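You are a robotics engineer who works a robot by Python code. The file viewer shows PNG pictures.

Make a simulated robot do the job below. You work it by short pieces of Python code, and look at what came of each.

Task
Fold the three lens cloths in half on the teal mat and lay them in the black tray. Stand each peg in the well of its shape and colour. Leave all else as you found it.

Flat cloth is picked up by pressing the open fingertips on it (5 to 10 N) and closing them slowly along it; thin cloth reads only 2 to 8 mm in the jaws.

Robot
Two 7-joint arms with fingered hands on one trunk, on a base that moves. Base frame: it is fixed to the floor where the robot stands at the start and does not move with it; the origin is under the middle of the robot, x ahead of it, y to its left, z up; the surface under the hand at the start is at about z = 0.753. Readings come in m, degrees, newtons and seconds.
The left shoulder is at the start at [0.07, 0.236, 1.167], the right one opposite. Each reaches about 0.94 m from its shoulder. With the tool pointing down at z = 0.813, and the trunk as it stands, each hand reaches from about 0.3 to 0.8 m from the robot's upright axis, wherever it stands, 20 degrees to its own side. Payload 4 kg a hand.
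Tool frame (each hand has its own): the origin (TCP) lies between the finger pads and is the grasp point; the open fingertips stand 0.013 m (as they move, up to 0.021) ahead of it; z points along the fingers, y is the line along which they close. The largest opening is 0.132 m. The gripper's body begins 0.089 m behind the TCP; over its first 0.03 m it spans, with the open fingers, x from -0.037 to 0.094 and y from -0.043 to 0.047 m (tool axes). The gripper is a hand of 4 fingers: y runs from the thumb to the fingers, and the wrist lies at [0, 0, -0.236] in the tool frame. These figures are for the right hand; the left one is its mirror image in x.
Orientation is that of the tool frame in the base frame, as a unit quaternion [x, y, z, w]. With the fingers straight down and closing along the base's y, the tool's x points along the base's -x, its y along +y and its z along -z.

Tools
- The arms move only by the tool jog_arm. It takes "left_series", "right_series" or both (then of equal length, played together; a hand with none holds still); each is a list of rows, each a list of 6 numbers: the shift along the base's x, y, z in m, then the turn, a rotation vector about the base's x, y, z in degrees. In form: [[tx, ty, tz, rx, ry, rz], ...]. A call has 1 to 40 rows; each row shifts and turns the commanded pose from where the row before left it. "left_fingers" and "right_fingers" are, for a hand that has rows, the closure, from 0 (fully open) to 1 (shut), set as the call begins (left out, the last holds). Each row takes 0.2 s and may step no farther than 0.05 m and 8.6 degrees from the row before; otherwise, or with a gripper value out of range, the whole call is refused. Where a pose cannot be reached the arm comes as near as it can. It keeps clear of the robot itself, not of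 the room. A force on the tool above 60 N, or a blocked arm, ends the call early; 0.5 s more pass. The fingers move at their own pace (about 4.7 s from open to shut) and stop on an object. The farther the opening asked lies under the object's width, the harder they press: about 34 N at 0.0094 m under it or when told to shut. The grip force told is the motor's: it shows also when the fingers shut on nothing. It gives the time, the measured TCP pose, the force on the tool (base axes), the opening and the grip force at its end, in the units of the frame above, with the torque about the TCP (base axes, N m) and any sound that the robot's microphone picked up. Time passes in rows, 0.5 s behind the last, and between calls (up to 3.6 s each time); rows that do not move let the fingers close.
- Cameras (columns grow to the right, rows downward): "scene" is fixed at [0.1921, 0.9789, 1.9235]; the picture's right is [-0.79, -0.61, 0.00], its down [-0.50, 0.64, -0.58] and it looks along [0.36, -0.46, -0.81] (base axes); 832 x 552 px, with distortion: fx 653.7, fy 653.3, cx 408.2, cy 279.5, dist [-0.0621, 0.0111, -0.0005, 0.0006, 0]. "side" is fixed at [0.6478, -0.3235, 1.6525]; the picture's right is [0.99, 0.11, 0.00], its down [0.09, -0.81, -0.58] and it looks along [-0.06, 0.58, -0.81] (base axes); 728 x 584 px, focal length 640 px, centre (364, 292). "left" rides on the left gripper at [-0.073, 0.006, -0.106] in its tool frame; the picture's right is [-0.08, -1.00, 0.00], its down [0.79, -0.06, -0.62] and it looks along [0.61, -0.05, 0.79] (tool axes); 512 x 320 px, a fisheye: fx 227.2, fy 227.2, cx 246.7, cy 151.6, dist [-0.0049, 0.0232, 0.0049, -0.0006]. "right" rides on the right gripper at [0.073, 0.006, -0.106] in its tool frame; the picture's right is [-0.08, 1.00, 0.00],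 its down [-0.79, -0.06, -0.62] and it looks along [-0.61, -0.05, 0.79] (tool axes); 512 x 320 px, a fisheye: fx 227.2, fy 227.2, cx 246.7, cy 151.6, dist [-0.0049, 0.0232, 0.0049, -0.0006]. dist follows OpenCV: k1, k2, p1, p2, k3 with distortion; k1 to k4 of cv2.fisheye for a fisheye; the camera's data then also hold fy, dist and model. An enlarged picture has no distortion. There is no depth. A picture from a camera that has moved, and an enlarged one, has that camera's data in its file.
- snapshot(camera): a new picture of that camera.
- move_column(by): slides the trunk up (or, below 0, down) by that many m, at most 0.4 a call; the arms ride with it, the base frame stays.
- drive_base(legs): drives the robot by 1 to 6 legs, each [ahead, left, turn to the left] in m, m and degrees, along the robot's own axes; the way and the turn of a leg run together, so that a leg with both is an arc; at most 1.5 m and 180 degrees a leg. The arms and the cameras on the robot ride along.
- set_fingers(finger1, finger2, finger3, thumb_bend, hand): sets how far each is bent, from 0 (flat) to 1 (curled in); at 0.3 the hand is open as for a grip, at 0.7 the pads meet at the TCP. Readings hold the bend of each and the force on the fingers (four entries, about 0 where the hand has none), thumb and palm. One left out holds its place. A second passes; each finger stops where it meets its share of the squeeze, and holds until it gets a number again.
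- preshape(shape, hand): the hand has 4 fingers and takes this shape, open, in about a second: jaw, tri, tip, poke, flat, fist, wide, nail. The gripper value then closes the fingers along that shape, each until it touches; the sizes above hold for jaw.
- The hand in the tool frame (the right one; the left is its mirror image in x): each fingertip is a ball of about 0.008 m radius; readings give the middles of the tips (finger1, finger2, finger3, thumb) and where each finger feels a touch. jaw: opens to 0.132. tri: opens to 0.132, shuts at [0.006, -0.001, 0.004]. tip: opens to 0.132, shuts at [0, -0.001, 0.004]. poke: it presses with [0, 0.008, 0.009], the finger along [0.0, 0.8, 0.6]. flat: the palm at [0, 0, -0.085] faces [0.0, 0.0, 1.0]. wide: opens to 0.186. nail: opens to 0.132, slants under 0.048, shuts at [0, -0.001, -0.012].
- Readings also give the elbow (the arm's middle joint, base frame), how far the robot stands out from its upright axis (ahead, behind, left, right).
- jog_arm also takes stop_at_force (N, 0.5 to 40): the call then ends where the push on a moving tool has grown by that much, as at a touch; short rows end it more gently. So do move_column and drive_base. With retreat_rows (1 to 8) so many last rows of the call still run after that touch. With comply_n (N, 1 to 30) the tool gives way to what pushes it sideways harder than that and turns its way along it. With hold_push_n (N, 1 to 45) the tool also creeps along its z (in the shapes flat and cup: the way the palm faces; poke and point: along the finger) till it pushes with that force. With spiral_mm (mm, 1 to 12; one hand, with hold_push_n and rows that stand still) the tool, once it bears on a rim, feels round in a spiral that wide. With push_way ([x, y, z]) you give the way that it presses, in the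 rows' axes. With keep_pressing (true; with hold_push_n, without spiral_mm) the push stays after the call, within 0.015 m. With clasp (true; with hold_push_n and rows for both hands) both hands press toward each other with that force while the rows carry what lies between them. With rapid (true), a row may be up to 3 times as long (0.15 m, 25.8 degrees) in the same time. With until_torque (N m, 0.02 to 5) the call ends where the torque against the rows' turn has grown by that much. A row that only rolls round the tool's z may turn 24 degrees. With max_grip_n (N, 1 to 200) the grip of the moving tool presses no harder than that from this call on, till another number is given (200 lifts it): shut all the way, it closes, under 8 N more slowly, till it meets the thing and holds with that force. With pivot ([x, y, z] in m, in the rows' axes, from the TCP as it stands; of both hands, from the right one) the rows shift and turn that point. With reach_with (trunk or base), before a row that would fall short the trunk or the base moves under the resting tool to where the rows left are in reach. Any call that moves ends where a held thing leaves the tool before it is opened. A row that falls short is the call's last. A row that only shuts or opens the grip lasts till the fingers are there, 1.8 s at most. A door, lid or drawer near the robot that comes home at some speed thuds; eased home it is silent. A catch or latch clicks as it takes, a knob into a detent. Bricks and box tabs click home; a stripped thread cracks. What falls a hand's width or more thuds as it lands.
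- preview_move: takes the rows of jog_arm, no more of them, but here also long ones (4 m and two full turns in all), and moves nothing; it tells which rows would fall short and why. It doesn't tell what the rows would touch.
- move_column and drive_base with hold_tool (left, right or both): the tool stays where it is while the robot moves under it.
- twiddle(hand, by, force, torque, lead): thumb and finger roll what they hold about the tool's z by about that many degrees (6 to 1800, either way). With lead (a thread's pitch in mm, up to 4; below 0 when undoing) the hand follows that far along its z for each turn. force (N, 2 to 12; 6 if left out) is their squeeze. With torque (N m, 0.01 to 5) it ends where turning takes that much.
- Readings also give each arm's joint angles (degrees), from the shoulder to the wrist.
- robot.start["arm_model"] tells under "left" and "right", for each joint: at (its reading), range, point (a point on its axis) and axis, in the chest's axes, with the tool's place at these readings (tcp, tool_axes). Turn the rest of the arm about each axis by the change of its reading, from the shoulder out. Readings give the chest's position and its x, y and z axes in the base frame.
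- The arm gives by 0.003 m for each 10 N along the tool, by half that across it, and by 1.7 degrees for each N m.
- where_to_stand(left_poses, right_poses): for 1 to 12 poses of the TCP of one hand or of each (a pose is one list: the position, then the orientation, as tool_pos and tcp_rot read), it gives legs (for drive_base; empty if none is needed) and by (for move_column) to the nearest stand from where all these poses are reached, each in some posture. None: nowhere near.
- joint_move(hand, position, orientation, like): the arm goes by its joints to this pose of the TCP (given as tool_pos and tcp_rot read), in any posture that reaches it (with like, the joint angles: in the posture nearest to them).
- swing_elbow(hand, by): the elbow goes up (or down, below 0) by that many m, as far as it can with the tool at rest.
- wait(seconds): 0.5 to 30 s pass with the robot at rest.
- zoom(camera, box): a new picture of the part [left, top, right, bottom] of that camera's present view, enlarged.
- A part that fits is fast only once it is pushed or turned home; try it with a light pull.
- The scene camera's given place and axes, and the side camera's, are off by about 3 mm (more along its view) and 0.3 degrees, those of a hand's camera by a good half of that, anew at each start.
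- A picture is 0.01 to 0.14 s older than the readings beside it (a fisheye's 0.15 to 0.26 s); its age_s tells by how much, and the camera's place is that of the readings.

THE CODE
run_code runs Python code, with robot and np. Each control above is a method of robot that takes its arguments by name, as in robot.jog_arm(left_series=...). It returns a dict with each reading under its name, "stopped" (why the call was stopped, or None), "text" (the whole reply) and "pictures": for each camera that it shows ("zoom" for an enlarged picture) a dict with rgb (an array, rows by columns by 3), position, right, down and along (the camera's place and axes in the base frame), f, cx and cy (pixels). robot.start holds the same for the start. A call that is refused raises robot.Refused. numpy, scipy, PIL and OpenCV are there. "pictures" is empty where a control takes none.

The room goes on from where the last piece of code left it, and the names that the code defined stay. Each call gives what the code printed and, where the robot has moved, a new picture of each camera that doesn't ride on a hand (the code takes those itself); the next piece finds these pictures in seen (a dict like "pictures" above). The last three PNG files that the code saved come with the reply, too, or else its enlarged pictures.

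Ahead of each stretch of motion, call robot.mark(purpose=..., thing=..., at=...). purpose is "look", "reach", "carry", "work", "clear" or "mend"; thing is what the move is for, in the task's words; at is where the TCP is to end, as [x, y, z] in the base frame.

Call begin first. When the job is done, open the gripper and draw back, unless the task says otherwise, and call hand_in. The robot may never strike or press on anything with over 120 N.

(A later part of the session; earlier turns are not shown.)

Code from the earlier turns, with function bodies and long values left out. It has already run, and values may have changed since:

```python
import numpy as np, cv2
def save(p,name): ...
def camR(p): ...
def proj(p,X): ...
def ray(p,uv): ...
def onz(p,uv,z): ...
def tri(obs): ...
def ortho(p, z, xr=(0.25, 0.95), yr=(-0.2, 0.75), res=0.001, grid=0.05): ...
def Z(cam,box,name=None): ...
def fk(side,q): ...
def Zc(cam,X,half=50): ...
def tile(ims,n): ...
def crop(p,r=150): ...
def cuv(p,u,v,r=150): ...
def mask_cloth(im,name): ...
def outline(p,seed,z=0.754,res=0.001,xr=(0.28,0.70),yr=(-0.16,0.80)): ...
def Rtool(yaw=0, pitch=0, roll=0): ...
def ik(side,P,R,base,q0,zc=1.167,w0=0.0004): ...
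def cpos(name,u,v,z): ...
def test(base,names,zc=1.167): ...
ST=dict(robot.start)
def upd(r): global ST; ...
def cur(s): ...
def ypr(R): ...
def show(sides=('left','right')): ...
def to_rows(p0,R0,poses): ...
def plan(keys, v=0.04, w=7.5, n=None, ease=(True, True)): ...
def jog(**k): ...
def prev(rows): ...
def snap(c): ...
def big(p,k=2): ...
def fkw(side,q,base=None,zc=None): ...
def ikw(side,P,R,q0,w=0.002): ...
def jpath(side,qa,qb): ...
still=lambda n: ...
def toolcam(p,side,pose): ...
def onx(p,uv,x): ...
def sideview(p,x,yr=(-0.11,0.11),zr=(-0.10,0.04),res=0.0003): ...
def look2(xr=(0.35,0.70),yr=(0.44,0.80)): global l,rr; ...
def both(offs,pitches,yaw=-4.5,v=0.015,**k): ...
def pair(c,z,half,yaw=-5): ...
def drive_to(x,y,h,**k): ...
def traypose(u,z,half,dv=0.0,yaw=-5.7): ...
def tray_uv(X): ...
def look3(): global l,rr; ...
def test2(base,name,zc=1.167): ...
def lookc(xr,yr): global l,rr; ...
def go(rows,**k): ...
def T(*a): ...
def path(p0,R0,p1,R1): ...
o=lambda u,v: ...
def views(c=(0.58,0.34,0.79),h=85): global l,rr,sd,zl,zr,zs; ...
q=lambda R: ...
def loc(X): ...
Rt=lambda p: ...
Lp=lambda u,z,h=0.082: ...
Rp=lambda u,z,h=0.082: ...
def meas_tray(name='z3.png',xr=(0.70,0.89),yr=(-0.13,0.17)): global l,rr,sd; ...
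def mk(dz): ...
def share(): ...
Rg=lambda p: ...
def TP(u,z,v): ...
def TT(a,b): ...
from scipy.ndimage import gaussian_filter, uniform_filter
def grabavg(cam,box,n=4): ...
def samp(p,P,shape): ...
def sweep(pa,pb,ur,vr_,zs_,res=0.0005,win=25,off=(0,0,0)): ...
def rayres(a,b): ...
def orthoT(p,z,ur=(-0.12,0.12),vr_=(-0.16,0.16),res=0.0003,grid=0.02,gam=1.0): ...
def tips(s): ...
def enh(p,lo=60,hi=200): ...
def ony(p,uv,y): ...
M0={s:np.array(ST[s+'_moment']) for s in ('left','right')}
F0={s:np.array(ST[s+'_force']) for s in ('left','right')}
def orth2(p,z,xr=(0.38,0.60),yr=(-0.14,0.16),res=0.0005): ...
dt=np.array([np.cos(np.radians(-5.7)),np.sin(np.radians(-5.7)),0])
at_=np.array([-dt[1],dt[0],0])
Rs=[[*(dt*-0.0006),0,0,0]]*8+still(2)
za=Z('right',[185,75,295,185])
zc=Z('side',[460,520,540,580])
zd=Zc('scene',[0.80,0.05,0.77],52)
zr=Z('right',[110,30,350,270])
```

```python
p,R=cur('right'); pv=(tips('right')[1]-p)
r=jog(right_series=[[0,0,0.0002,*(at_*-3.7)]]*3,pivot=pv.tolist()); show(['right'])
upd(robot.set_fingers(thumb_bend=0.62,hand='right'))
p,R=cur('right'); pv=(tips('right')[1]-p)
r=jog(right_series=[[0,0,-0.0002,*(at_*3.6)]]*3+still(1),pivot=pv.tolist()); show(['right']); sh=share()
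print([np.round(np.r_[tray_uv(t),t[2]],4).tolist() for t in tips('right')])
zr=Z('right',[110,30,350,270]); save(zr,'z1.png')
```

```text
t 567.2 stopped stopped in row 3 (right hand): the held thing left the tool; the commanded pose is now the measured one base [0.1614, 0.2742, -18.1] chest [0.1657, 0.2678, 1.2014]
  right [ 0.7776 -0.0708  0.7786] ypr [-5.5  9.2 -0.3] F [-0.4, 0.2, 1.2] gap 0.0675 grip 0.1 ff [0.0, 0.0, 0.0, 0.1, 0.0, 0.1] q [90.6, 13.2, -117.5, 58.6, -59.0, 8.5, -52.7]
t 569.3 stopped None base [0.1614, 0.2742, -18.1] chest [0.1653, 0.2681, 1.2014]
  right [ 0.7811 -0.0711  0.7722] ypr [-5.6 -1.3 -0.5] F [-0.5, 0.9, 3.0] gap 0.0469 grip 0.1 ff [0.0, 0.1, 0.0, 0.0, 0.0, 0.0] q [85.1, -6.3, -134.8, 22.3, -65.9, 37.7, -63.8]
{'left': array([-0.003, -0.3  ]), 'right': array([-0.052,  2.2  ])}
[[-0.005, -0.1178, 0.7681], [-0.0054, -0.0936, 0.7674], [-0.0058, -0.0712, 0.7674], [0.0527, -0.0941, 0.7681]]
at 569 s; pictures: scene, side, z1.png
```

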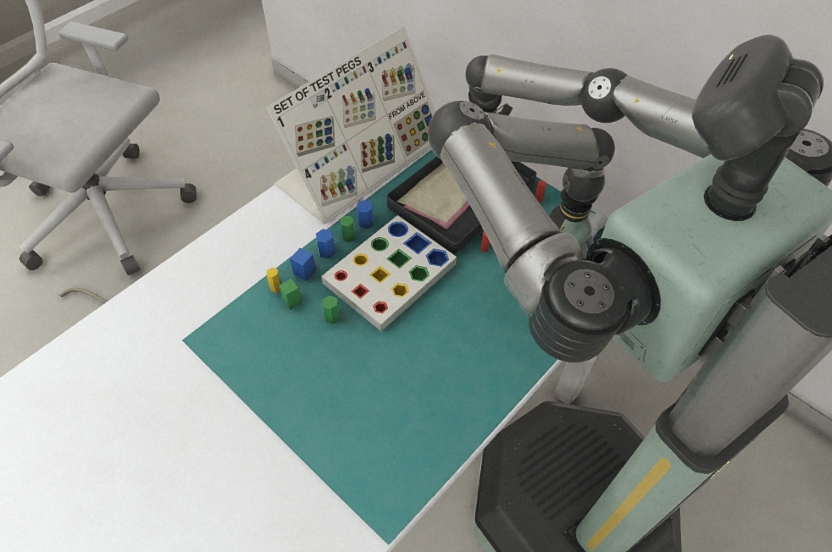

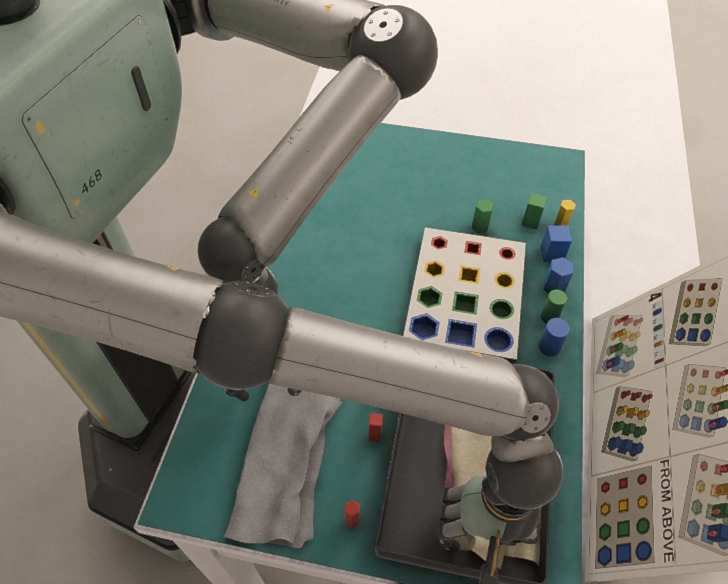

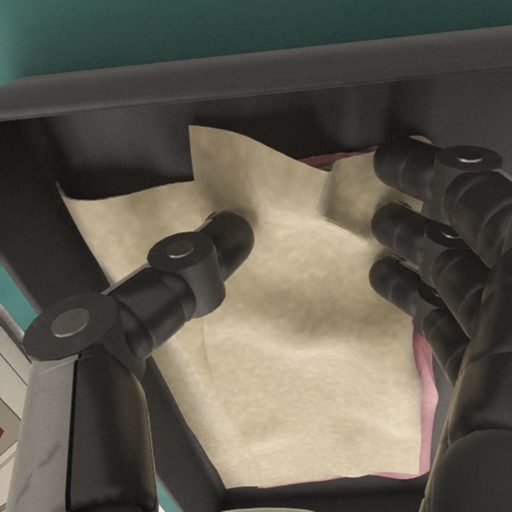

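```python
r=jog(right_series=[[0,0,-0.0014,*(at_*-0.7)]]+still(1)); show(['right']); sh=share()
m,f=sh['right']
if f>3.5 and -0.002<m/f<0.024:
    upd(robot.set_fingers(thumb_bend=0.485,hand='right')); show(['right'])
print([np.round(np.r_[tray_uv(t),t[2]],4).tolist() for t in tips('right')])
zr=Z('right',[110,30,350,270]); save(zr,'z1.png')
save(orthoT(zr,0.763,(-0.06,0.12),(-0.16,0.0),0.0003),'z2.png')
```

```text
t 569.9 stopped None base [0.1614, 0.2742, -18.1] chest [0.1651, 0.2685, 1.2011]
  right [ 0.7814 -0.071   0.7719] ypr [-5.7 -1.  -0.2] F [-0.9, 0.5, 6.5] gap 0.0469 grip 0.0 ff [0.0, 0.1, 0.1, 0.1, 0.0, 0.0] q [85.0, -5.7, -132.7, 22.4, -66.6, 35.9, -64.9]
{'left': array([ 0.008, -0.4  ]), 'right': array([0.074, 5.7  ])}
t 570.8 stopped None base [0.1614, 0.2742, -18.1] chest [0.1651, 0.2684, 1.2011]
  right [ 0.7814 -0.0714  0.7714] ypr [-5.7 -1.  -0.2] F [-1.4, 0.4, 5.6] gap 0.0655 grip 0.2 ff [0.1, 0.1, 0.0, 0.0, 0.0, 0.0] q [84.9, -5.7, -132.6, 22.4, -66.6, 35.8, -64.9]
[[-0.0047, -0.118, 0.767], [-0.0029, -0.0952, 0.7668], [-0.0054, -0.0714, 0.7665], [0.072, -0.0949, 0.7683]]
at 571 s; pictures: scene, side, z1.png, z2.png
```

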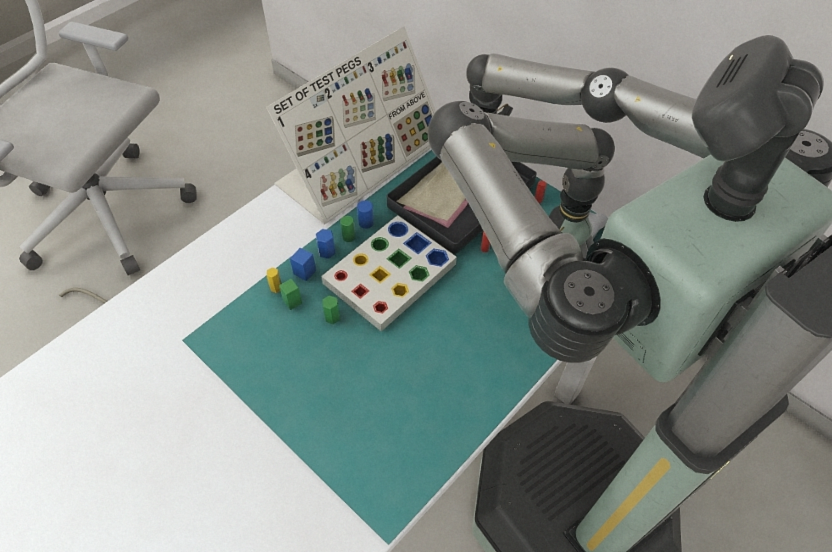

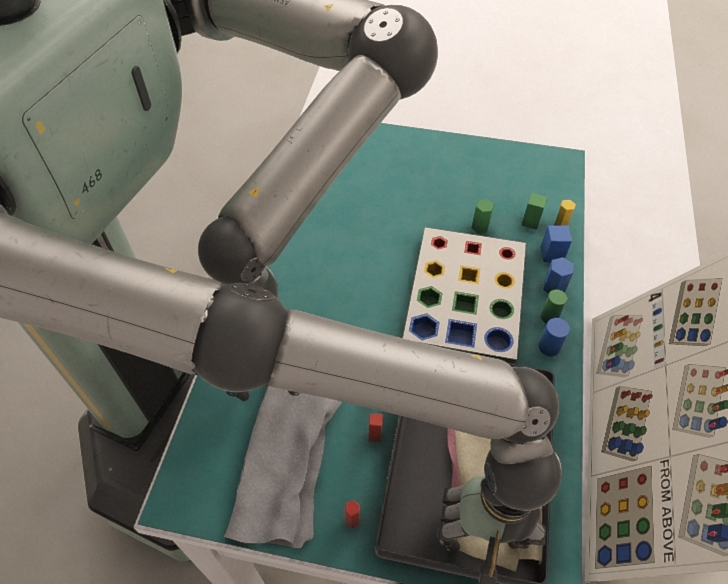

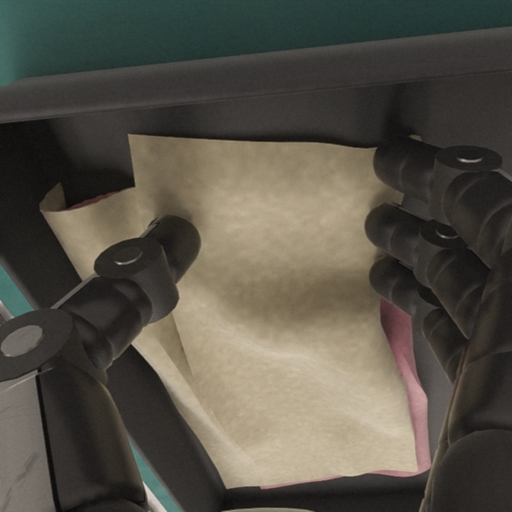

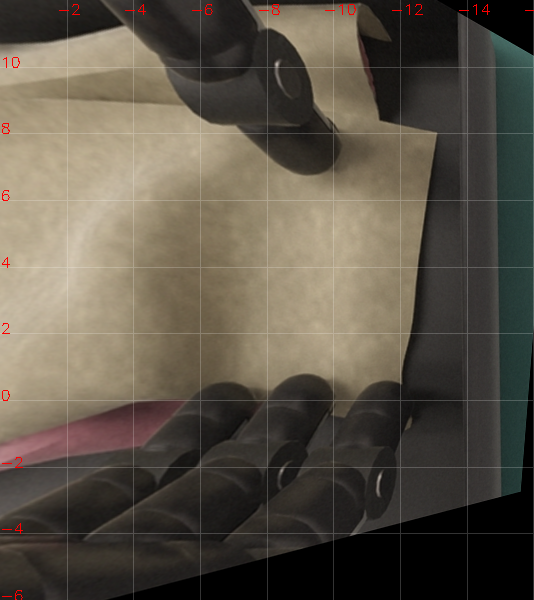

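```python
pl,Rl=cur('left'); pr,Rr=cur('right')
robot.mark(purpose='mend',thing='yellow lens cloth',at=np.round(TP(-0.003,0.775,0.005),3).tolist())
kl=[([0.52,0.093,0.855],Rg(1)),([0.62,0.10,0.868],Rt(2)),(TP(-0.03,0.852,0.082),Rt(4)),(TP(-0.008,0.822,0.082),Rt(4))]
kr=[(pr+[0,0,0.018],Rt(0)),(TP(0.02,0.81,-0.088),Rt(2)),(TP(0.008,0.82,-0.079),Rt(3)),(TP(0.0,0.822,-0.075),Rt(4))]
rows=plan({'left':kl,'right':kr},v=0.03); print(len(rows['left_series']))
r=go(rows)
show()
zl=Z('left',[130,20,390,280]); zr=Z('right',[110,20,370,280]); save(tile([zl['rgb'],zr['rgb']],2),'z1.png')
a=orthoT(zl,0.766,(-0.07,0.12),(-0.02,0.15),0.0003); b=orthoT(zr,0.764,(-0.07,0.12),(-0.15,0.02),0.0003)
save(np.hstack([a,b]),'z2.png')
```

```text
14
STOPPED: stopped in row 5 (right hand): the held thing left the tool; the commanded pose is now the measured one
t 572.0 stopped stopped in row 5 (right hand): the held thing left the tool; the commanded pose is now the measured one base [0.1614, 0.2742, -18.1] chest [0.1667, 0.2684, 1.2008]
  left [0.533  0.0935 0.8574] ypr [-4.   0.9 -0.1] F [0.0, 0.1, 0.2] gap 0.0522 grip 0.1 ff [0.0, 0.0, 0.1, 0.1, 0.0, 0.0] q [102.3, 1.3, -107.9, 106.1, -70.2, 5.9, 28.0]
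  right [ 0.7806 -0.0704  0.7893] ypr [-5.6  0.1 -0.2] F [-0.6, 0.5, -0.3] gap 0.0696 grip 0.0 ff [0.0, 0.0, 0.0, 0.0, 0.0, 0.0] q [87.3, -0.1, -119.2, 30.5, -71.5, 22.9, -67.2]
at 572 s; pictures: scene, side, z1.png, z2.png
```

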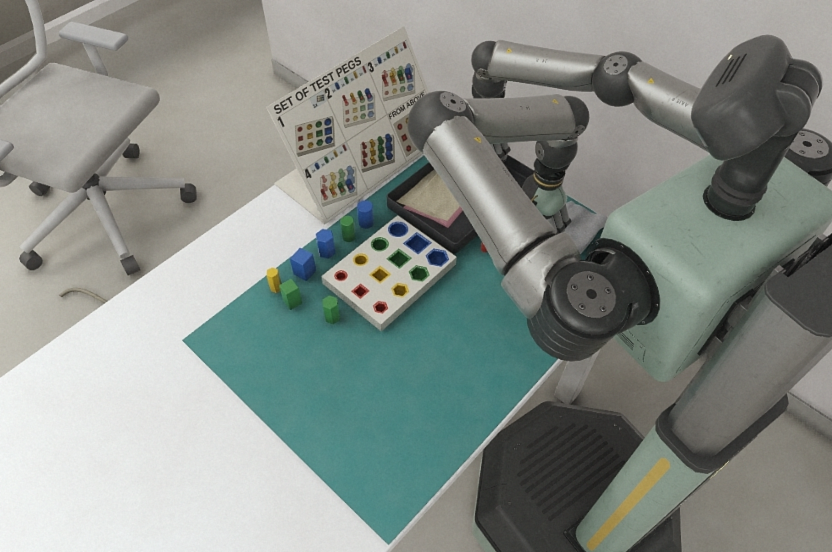

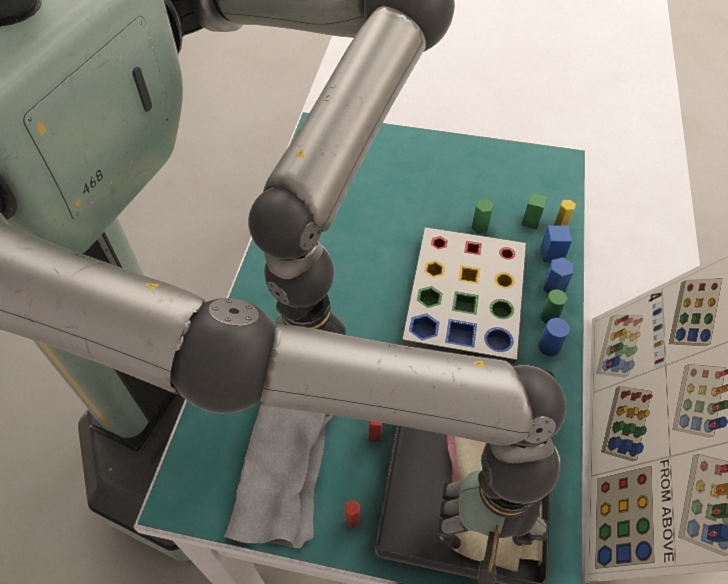

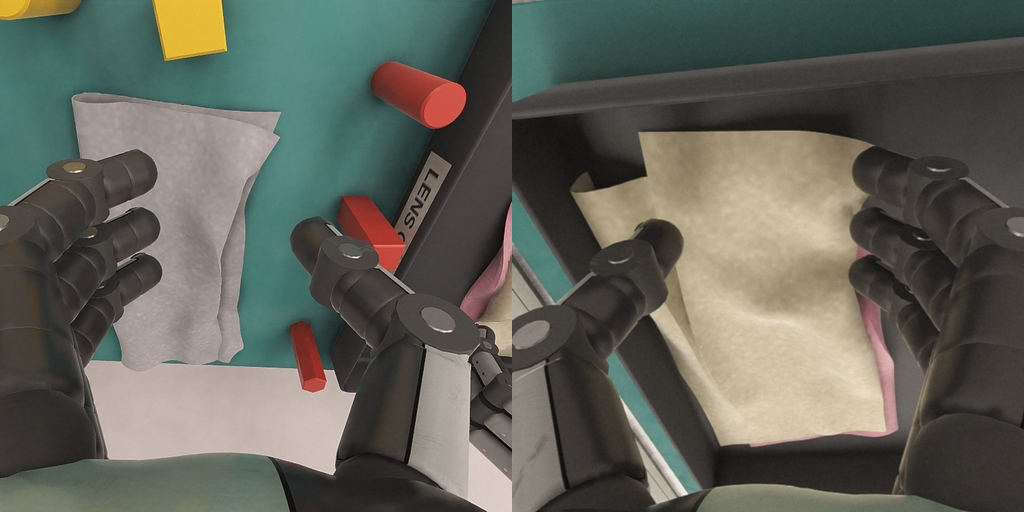

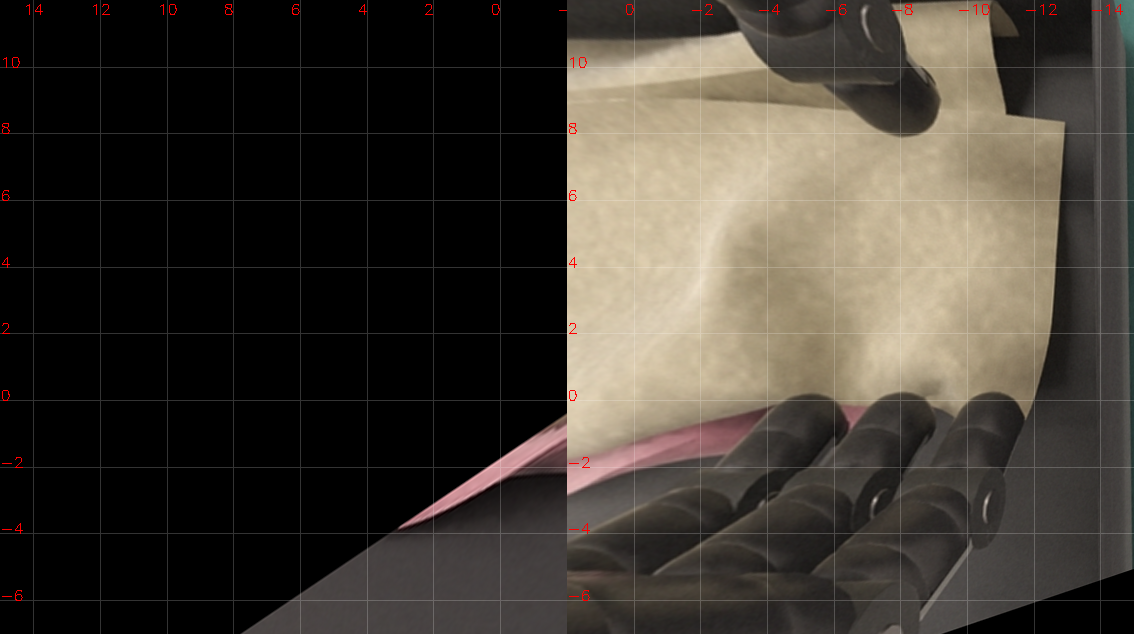

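```python
kl=[([0.62,0.10,0.868],Rt(2)),(TP(-0.03,0.852,0.082),Rt(4)),(TP(-0.008,0.822,0.082),Rt(4))]
kr=[(TP(0.02,0.805,-0.092),Rt(1)),(TP(0.005,0.818,-0.088),Rt(3)),(TP(-0.002,0.820,-0.086),Rt(4))]
rows=plan({'left':kl,'right':kr},v=0.03); print(len(rows['left_series']))
r=go(rows,right_fingers=0.58)
show()
zl=Z('left',[130,20,390,280]); zr=Z('right',[110,20,370,280]); save(tile([zl['rgb'],zr['rgb']],2),'z1.png')
a=orthoT(zl,0.766,(-0.07,0.12),(-0.02,0.15),0.0003); b=orthoT(zr,0.764,(-0.07,0.12),(-0.15,0.02),0.0003)
save(np.hstack([a,b]),'z2.png')
zc=Z('side',[435,500,560,582]); save(enh(zc,15,220),'z3.png')
```

```text
11
t 575.2 stopped None base [0.1614, 0.2742, -18.1] chest [0.1667, 0.2681, 1.2006]
  left [0.7603 0.1084 0.822 ] ypr [-5.7  4.2 -0.1] F [0.0, 0.0, 0.1] gap 0.0522 grip 0.0 ff [0.1, 0.0, 0.0, 0.0, 0.1, 0.1] q [99.3, 3.3, -121.1, 69.8, -63.0, 14.5, -9.1]
  right [ 0.7499 -0.059   0.8196] ypr [-5.6  4.  -0. ] F [-0.4, 0.2, 0.0] gap 0.0549 grip 0.1 ff [0.1, 0.0, 0.1, 0.0, 0.1, 0.0] q [91.7, 15.5, -108.0, 61.9, -71.8, 7.1, -54.5]
at 575 s; pictures: scene, side, z1.png, z2.png, z3.png
```

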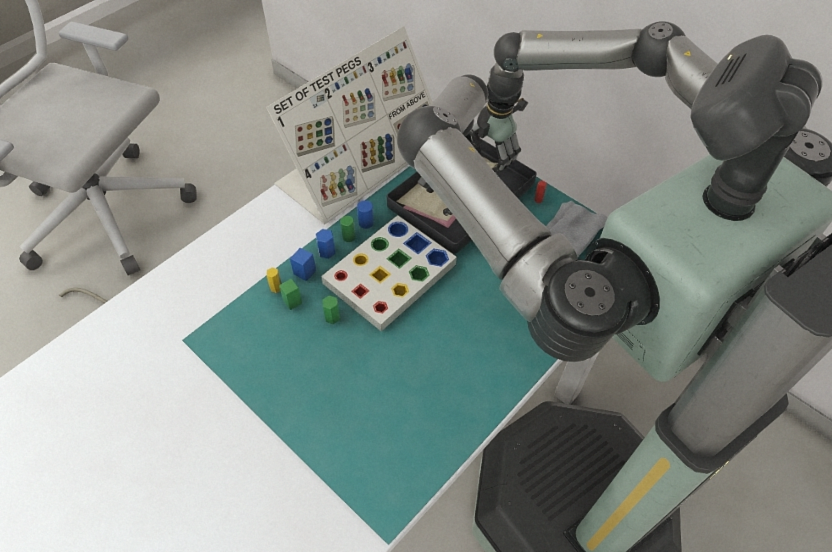

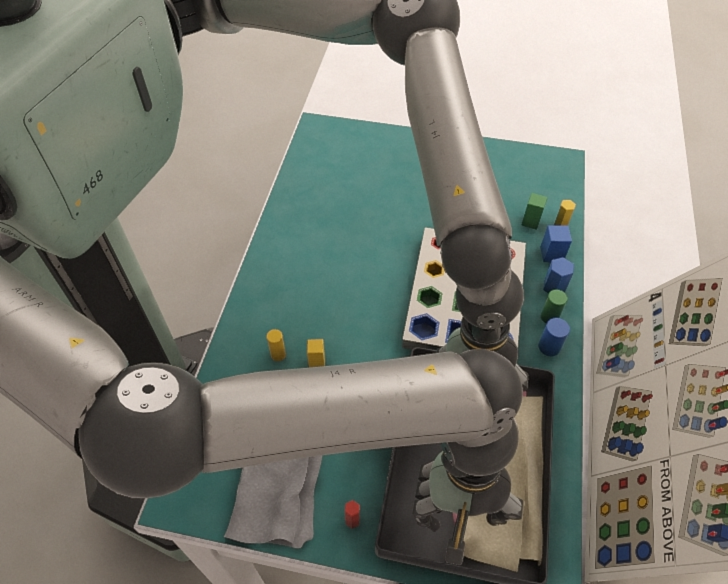

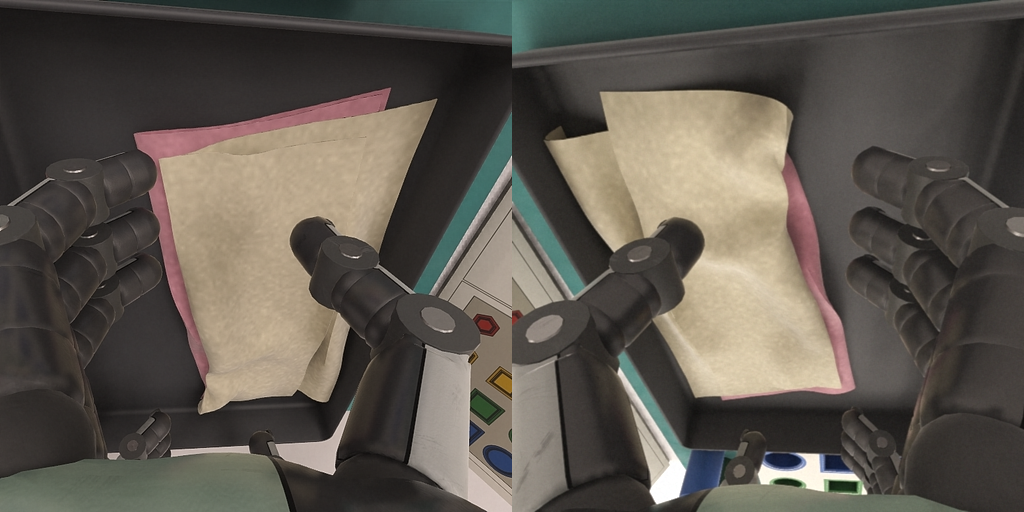

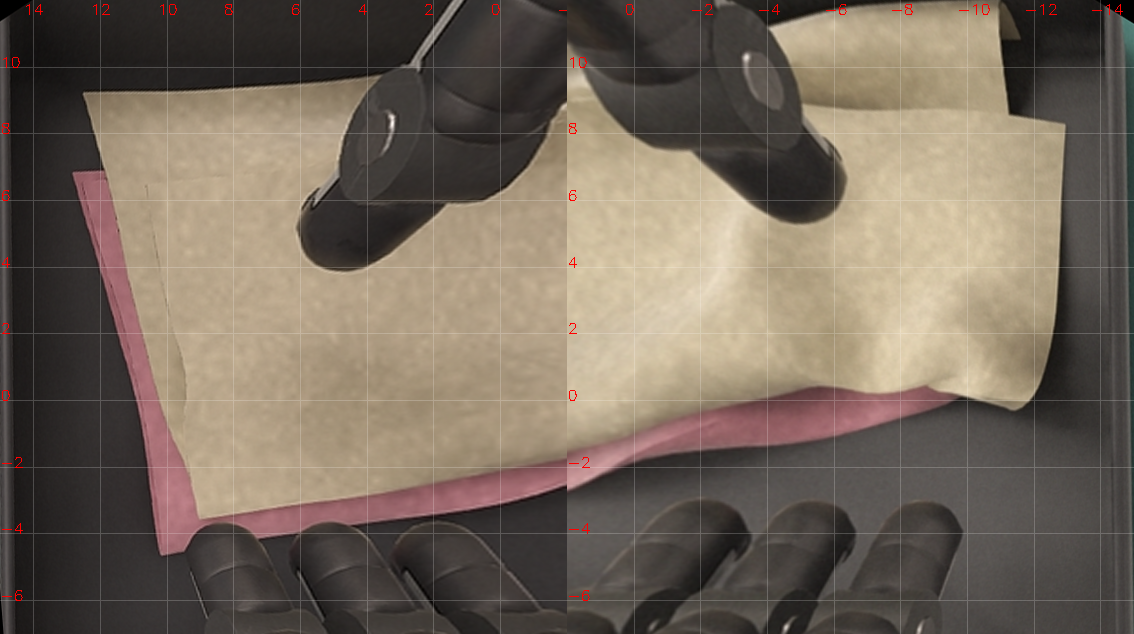

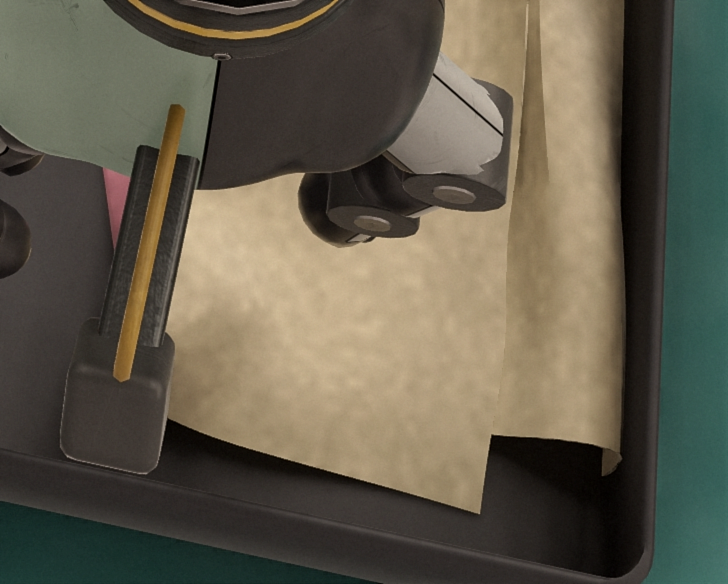

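```python
za=Z('right',[205,50,285,130]); zb=Z('left',[205,185,275,255]); save(tile([enh(za,20,230),enh(zb,20,220)],2),'z1.png')
pa=grabavg('left',[200,130,330,260],3); pb=grabavg('right',[150,50,290,190],3)
zs_=np.arange(0.752,0.80,0.001)
C,us,vs=sweep(pa,pb,(-0.03,0.09),(-0.135,0.01),zs_,res=0.0005,win=25,off=(0.004,0,-0.002))
Cs=gaussian_filter(C,(1,4,4)); H=zs_[Cs.argmax(0)]; Q=Cs.max(0); print(Q.mean())
print('v    ',' '.join('%3d'%round(v*100) for v in vs[10::20]))
for i in range(10,len(us),20): print('%5.1f'%(us[i]*100),' '.join('%3d'%round((h-0.759)*1000) if q>0.3 else '  .' for h,q in zip(H[i,10::20],Q[i,10::20])))
```

```text
0.4192088
v       0  -1  -2  -3  -4  -5  -6  -7  -8  -9 -10 -11 -12 -13 -14
  8.5   1   .  30   .  -2  34  39   2   0  41   2   5  18  10   6
  7.5  25   .   .   .   .  41  41   7   .  41   4  12  13  11   8
  6.5  23  21   8  20   .   .   .  41  29   .  18  14  11   6   6
  5.5  18  23  36  41   .   .   .  40  32   .   .   .  34   6  16
  4.5   .   .   .   .   .  -4   .   .  41  39   .   .   .   7  16
  3.5   .   .   .   .   .  -1   .  28  34  32   .  18  36   9  17
  2.5   .   .   .  20  19   .   .   .   .   .   .   .  38  10  17
  1.5   .   9   .   .   .   .   .   .  -4  27  26  25  39  11  17
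  0.5  11   .  38  39  35  28  24  33   8  24  -7   4   2  32  18
 -0.5  11  24  25  30  29  24  23  18  12  -7  -7  12   1  41  20
 -1.5  18  22  -7  24  23  20  15  12  12  14  37   .   2   .  19
 -2.5  18  20  21  21  21  23  24  15  13   5  21  18  -6  12  19
at 575 s; pictures: z1.png
```

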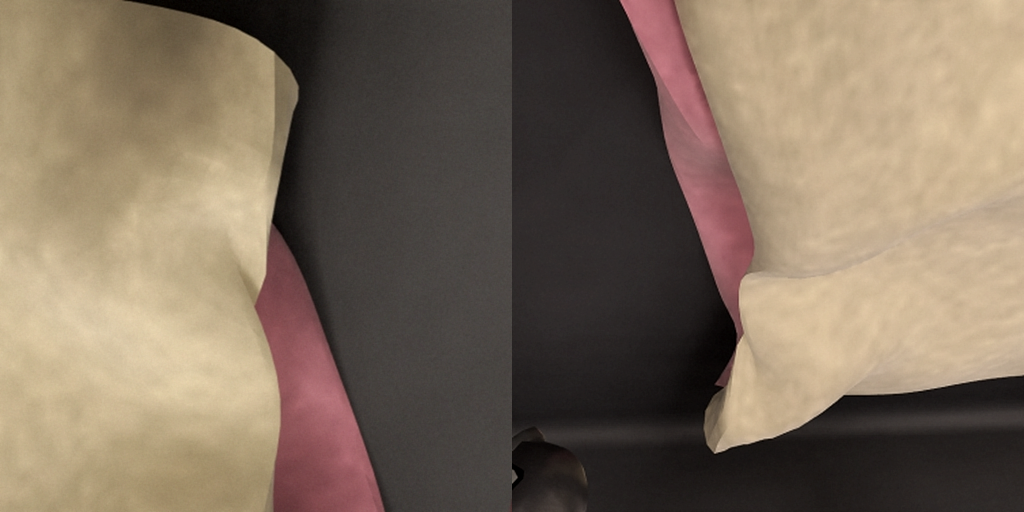

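```python
for nm,a,b in [('top',(275,52),(203,452)),('rear',(298,90),(194,408)),('notch',(262,280),(232,277))]:
    X=T((za,a),(zb,b)); print(nm,np.round(tray_uv(X),4))
for v in (-0.10,-0.11,-0.12):
    d=ray(zb,(204,385))[0]; o=np.array(zb['position']); f=lambda t:tray_uv(o+d*t)[1]-v
    from scipy.optimize import brentq
    t=brentq(f,0.05,0.6); X=o+d*t; print('pink tip',np.round(tray_uv(X),4),round(X[2],4))
```

```text
[ 0.7426 -0.0961  0.7839] [0.0031 0.0031]
top [-0.0052 -0.1232]
[ 0.7414 -0.0904  0.7779] [0.0031 0.0031]
rear [-0.007  -0.1177]
[ 0.7506 -0.0652  0.7664] [0.0032 0.0032]
notch [-0.0003 -0.0917]
pink tip [-0.0089 -0.1   ] 0.783
pink tip [-0.0084 -0.11  ] 0.7773
pink tip [-0.008 -0.12 ] 0.7717
at 575 s; pictures: none, as the robot has not moved
```

```python
YL=3.0; dl=np.array([np.cos(np.radians(YL)),np.sin(np.radians(YL)),0]); al=np.array([-dl[1],dl[0],0])
robot.mark(purpose='mend',thing='yellow lens cloth',at=np.round(TP(-0.043,0.774,0.063),3).tolist())
rows=plan({'left':[(TP(-0.022,0.80,0.069),Rtool(1,3,0)),(TP(-0.0245,0.778,0.066),Rtool(YL,2,0))]},n=8)
r=go(rows,left_fingers=0.695); M0['left']=np.array(ST['left_moment']); F0['left']=np.array(ST['left_force'])
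axg=al
r=jog(left_series=still(6),hold_push_n=3); show(['left']); sh=share()
print([np.round(np.r_[tray_uv(t),t[2]],4).tolist() for t in tips('left')])
zl=Z('left',[150,40,350,240]); save(zl,'z1.png')
```

```text
t 578.6 stopped None base [0.1614, 0.2742, -18.1] chest [0.1663, 0.2681, 1.2006]
  left [0.7421 0.0932 0.7752] ypr [2.8 1.7 0. ] F [-0.4, 0.6, 2.8] gap 0.0406 grip 0.1 ff [0.1, 0.9, 1.5, 0.0, 0.1, 0.1] q [92.8, -0.6, -120.6, 63.0, -63.2, 14.0, -2.5]
{'left': array([0.045, 2.4  ]), 'right': array([ 0.032, -0.7  ])}
[[-0.0558, 0.0839, 0.7685], [-0.052, 0.0614, 0.7692], [-0.0485, 0.0383, 0.7692], [0.0051, 0.0695, 0.7734]]
at 579 s; pictures: scene, side, z1.png
```

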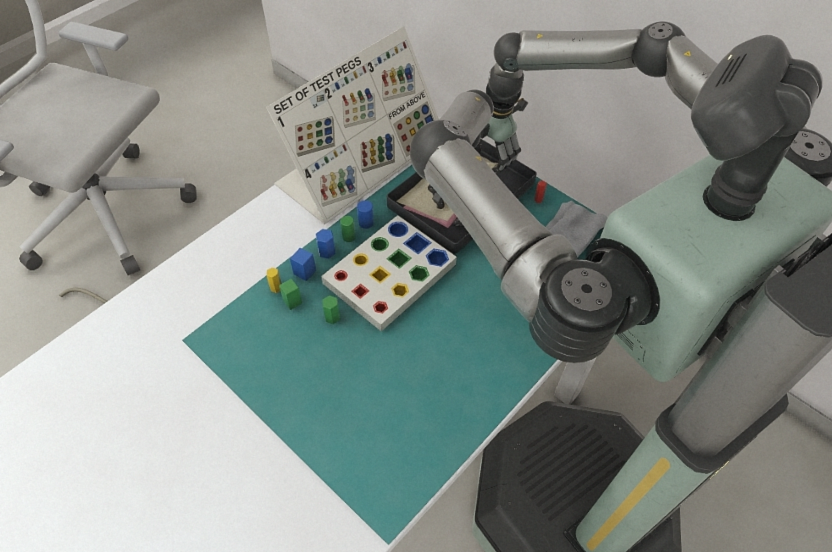

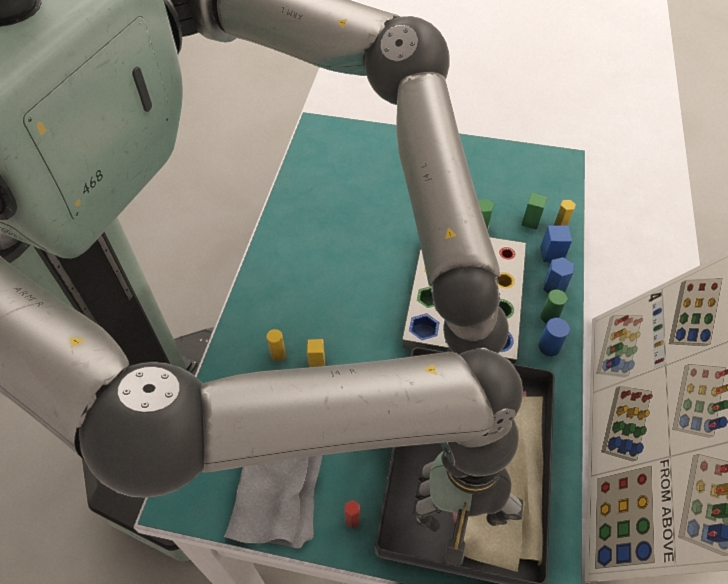

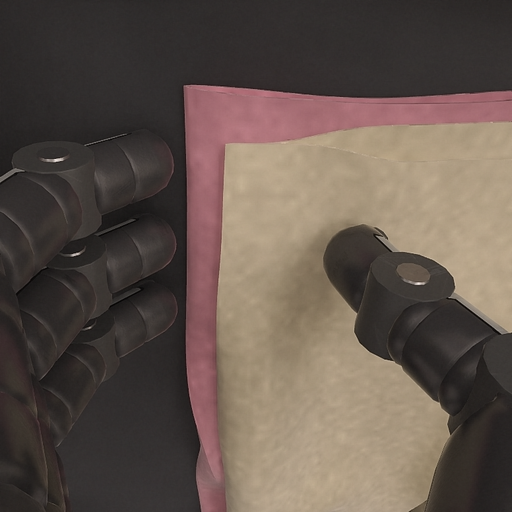

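```python
r=jog(left_series=[[0,0,0,*(al*0.7)]]+still(2),hold_push_n=3); sh=share()
upd(robot.set_fingers(thumb_bend=0.70,hand='left')); show(['left']); sh=share()
print([np.round(np.r_[tray_uv(t),t[2]],4).tolist() for t in tips('left')])
zl=Z('left',[150,40,350,240]); save(zl,'z1.png')
```

```text
{'left': array([0.081, 3.   ]), 'right': array([ 0.009, -0.8  ])}
t 580.5 stopped None base [0.1614, 0.2742, -18.1] chest [0.1663, 0.2681, 1.2006]
  left [0.7433 0.0934 0.7758] ypr [2.9 1.2 0.1] F [0.7, 0.2, 4.4] gap 0.0304 grip 0.7 ff [0.0, 0.0, 1.3, 0.0, 0.1, 0.1] q [92.7, -0.8, -120.7, 62.0, -63.4, 14.9, -3.1]
{'left': array([-0.009,  4.   ]), 'right': array([ 0.011, -0.6  ])}
[[-0.0547, 0.0841, 0.7693], [-0.0516, 0.0603, 0.7701], [-0.0477, 0.0385, 0.7696], [-0.013, 0.0672, 0.7719]]
at 581 s; pictures: scene, side, z1.png
```

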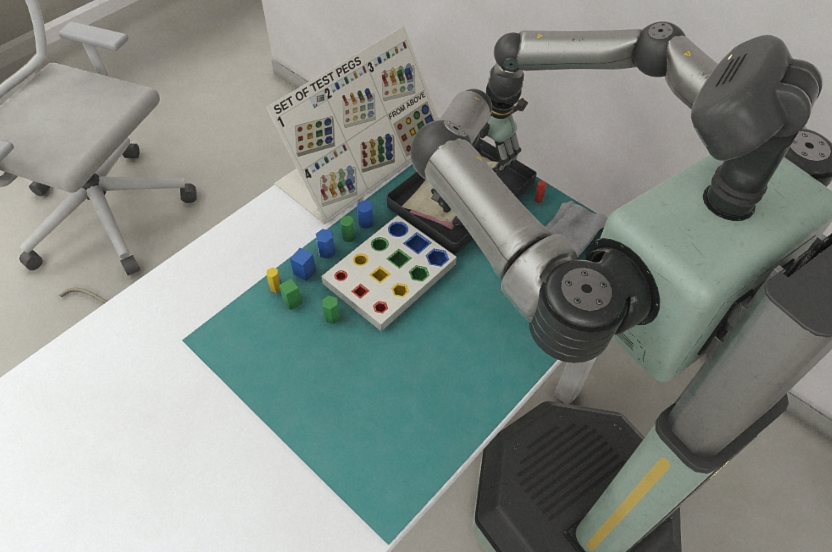

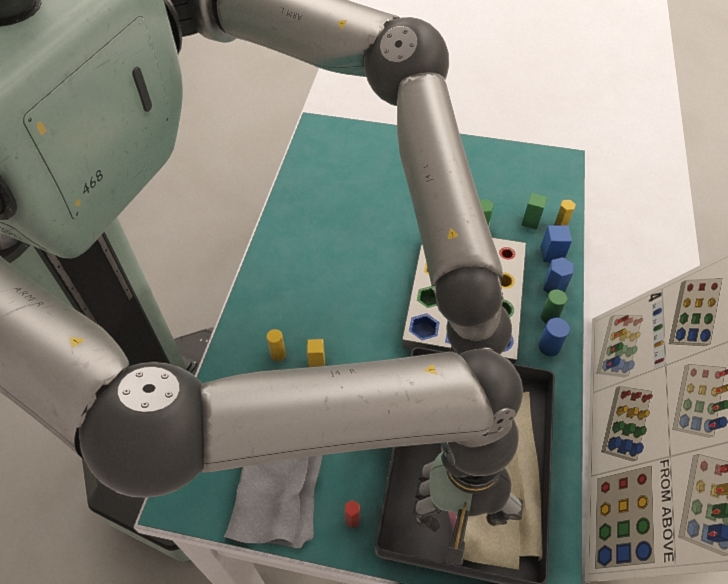

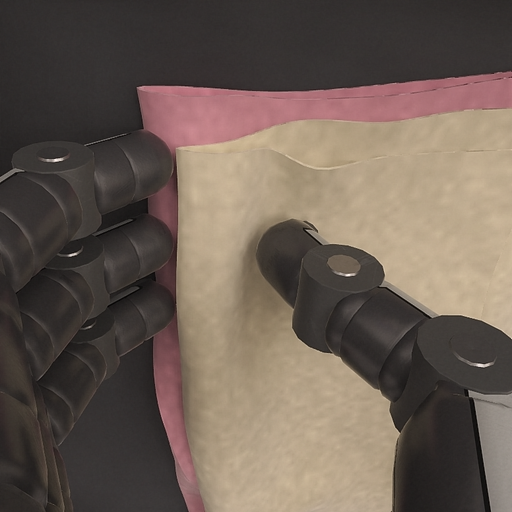

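```python
upd(robot.set_fingers(thumb_bend=0.80,hand='left')); show(['left']); sh=share(); print(ST['left_bend'])
print([np.round(np.r_[tray_uv(t),t[2]],4).tolist() for t in tips('left')])
zl=Z('left',[160,50,320,210]); save(zl,'z1.png')
zr=Z('right',[200,190,300,290]); save(zr,'z2.png')
```

```text
t 581.4 stopped None base [0.1614, 0.2742, -18.1] chest [0.1662, 0.2681, 1.2006]
  left [0.7427 0.0933 0.7754] ypr [2.9 0.9 0.1] F [0.1, 0.0, 3.7] gap 0.0182 grip 1.0 ff [0.0, 0.0, 2.4, 0.0, 0.0, 0.0] q [92.7, -0.8, -120.7, 61.9, -63.4, 15.2, -3.2]
{'left': array([0.072, 3.3  ]), 'right': array([ 0.009, -0.8  ])}
[0.58, 0.58, 0.58, 0.81]
[[-0.0554, 0.084, 0.7691], [-0.0522, 0.0602, 0.7699], [-0.0483, 0.0383, 0.7693], [-0.0306, 0.0644, 0.7816]]
at 581 s; pictures: scene, side, z1.png, z2.png
```

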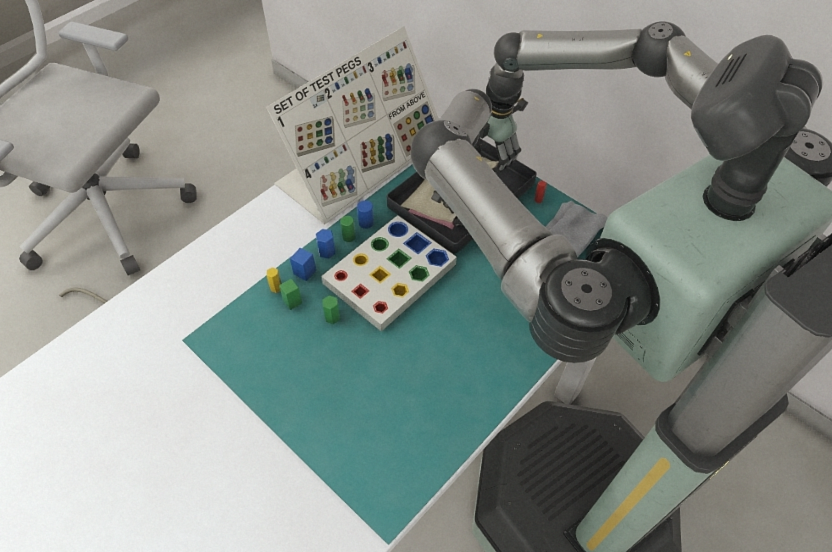

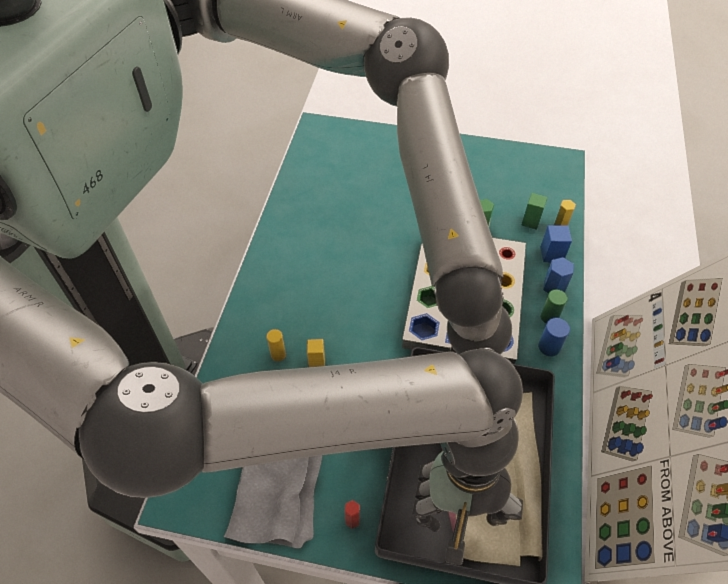

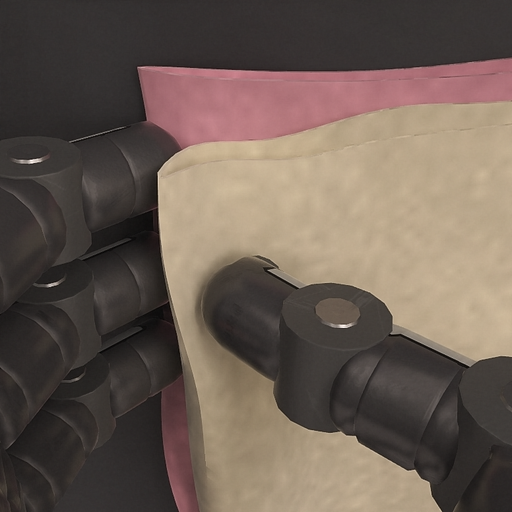

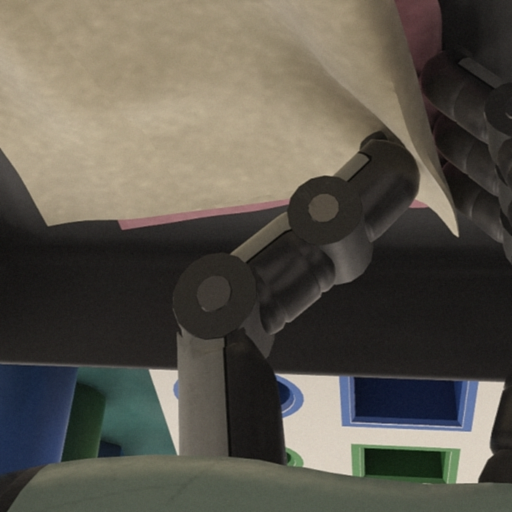

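```python
r=jog(left_series=[[0,0,0.0018,0,0,0]])
upd(robot.set_fingers(finger1=0.635,finger2=0.68,finger3=0.635,hand='left')); show(['left']); print(ST['left_bend'])
print([np.round(np.r_[tray_uv(t),t[2]],4).tolist() for t in tips('left')])
zl=Z('left',[170,60,310,200]); save(zl,'z1.png')
zr=Z('right',[240,195,320,275]); save(zr,'z2.png')
```

```text
t 583.0 stopped None base [0.1614, 0.2742, -18.1] chest [0.1663, 0.268, 1.2006]
  left [0.7416 0.0932 0.7766] ypr [2.8 1.1 0.2] F [-0.5, 0.1, 2.4] gap 0.014 grip 0.0 ff [0.0, 0.0, 0.0, 0.0, 0.0, 0.1] q [92.8, -0.9, -120.6, 62.1, -63.6, 15.1, -3.1]
[0.63, 0.64, 0.66, 0.79]
[[-0.0474, 0.0851, 0.7707], [-0.0421, 0.063, 0.7698], [-0.0362, 0.0403, 0.7715], [-0.0324, 0.0645, 0.7836]]
at 583 s; pictures: scene, side, z1.png, z2.png
```

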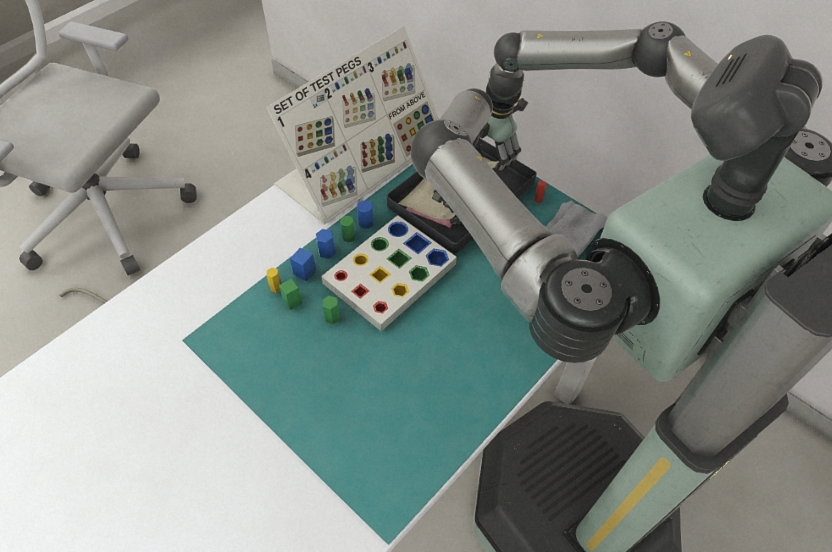

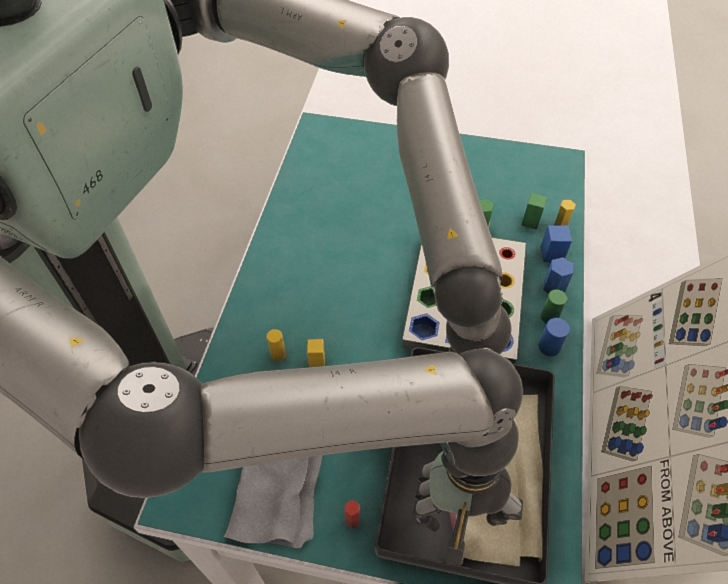

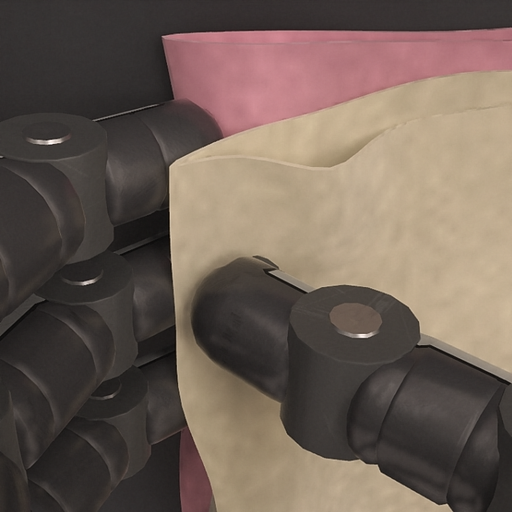

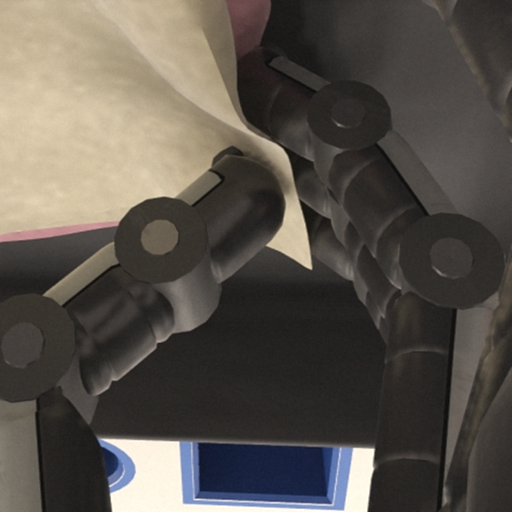

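```python
import inspect, linecache
show()
sd=snap('side'); sc=snap('scene')
save(sd,'a.png'); save(sc,'b.png')
zl=snap('left'); zr=snap('right')
save(tile([big(zl,2) if False else zl['rgb'],zr['rgb']],2),'c.png')
```

```text
t 583.0 stopped None base [0.1614, 0.2742, -18.1] chest [0.1663, 0.268, 1.2006]
  left [0.7416 0.0932 0.7766] ypr [2.8 1.1 0.2] F [-0.5, 0.1, 2.4] gap 0.014 grip 0.0 ff [0.0, 0.0, 0.0, 0.0, 0.0, 0.1] q [92.8, -0.9, -120.6, 62.1, -63.6, 15.1, -3.1]
  right [ 0.7497 -0.0592  0.8196] ypr [-5.6  4.  -0. ] F [-0.5, 0.5, 0.1] gap 0.0549 grip 0.0 ff [0.1, 0.1, 0.1, 0.0, 0.1, 0.0] q [91.7, 15.5, -108.0, 61.9, -71.7, 7.1, -54.5]
at 584 s; pictures: a.png, b.png, c.png
```

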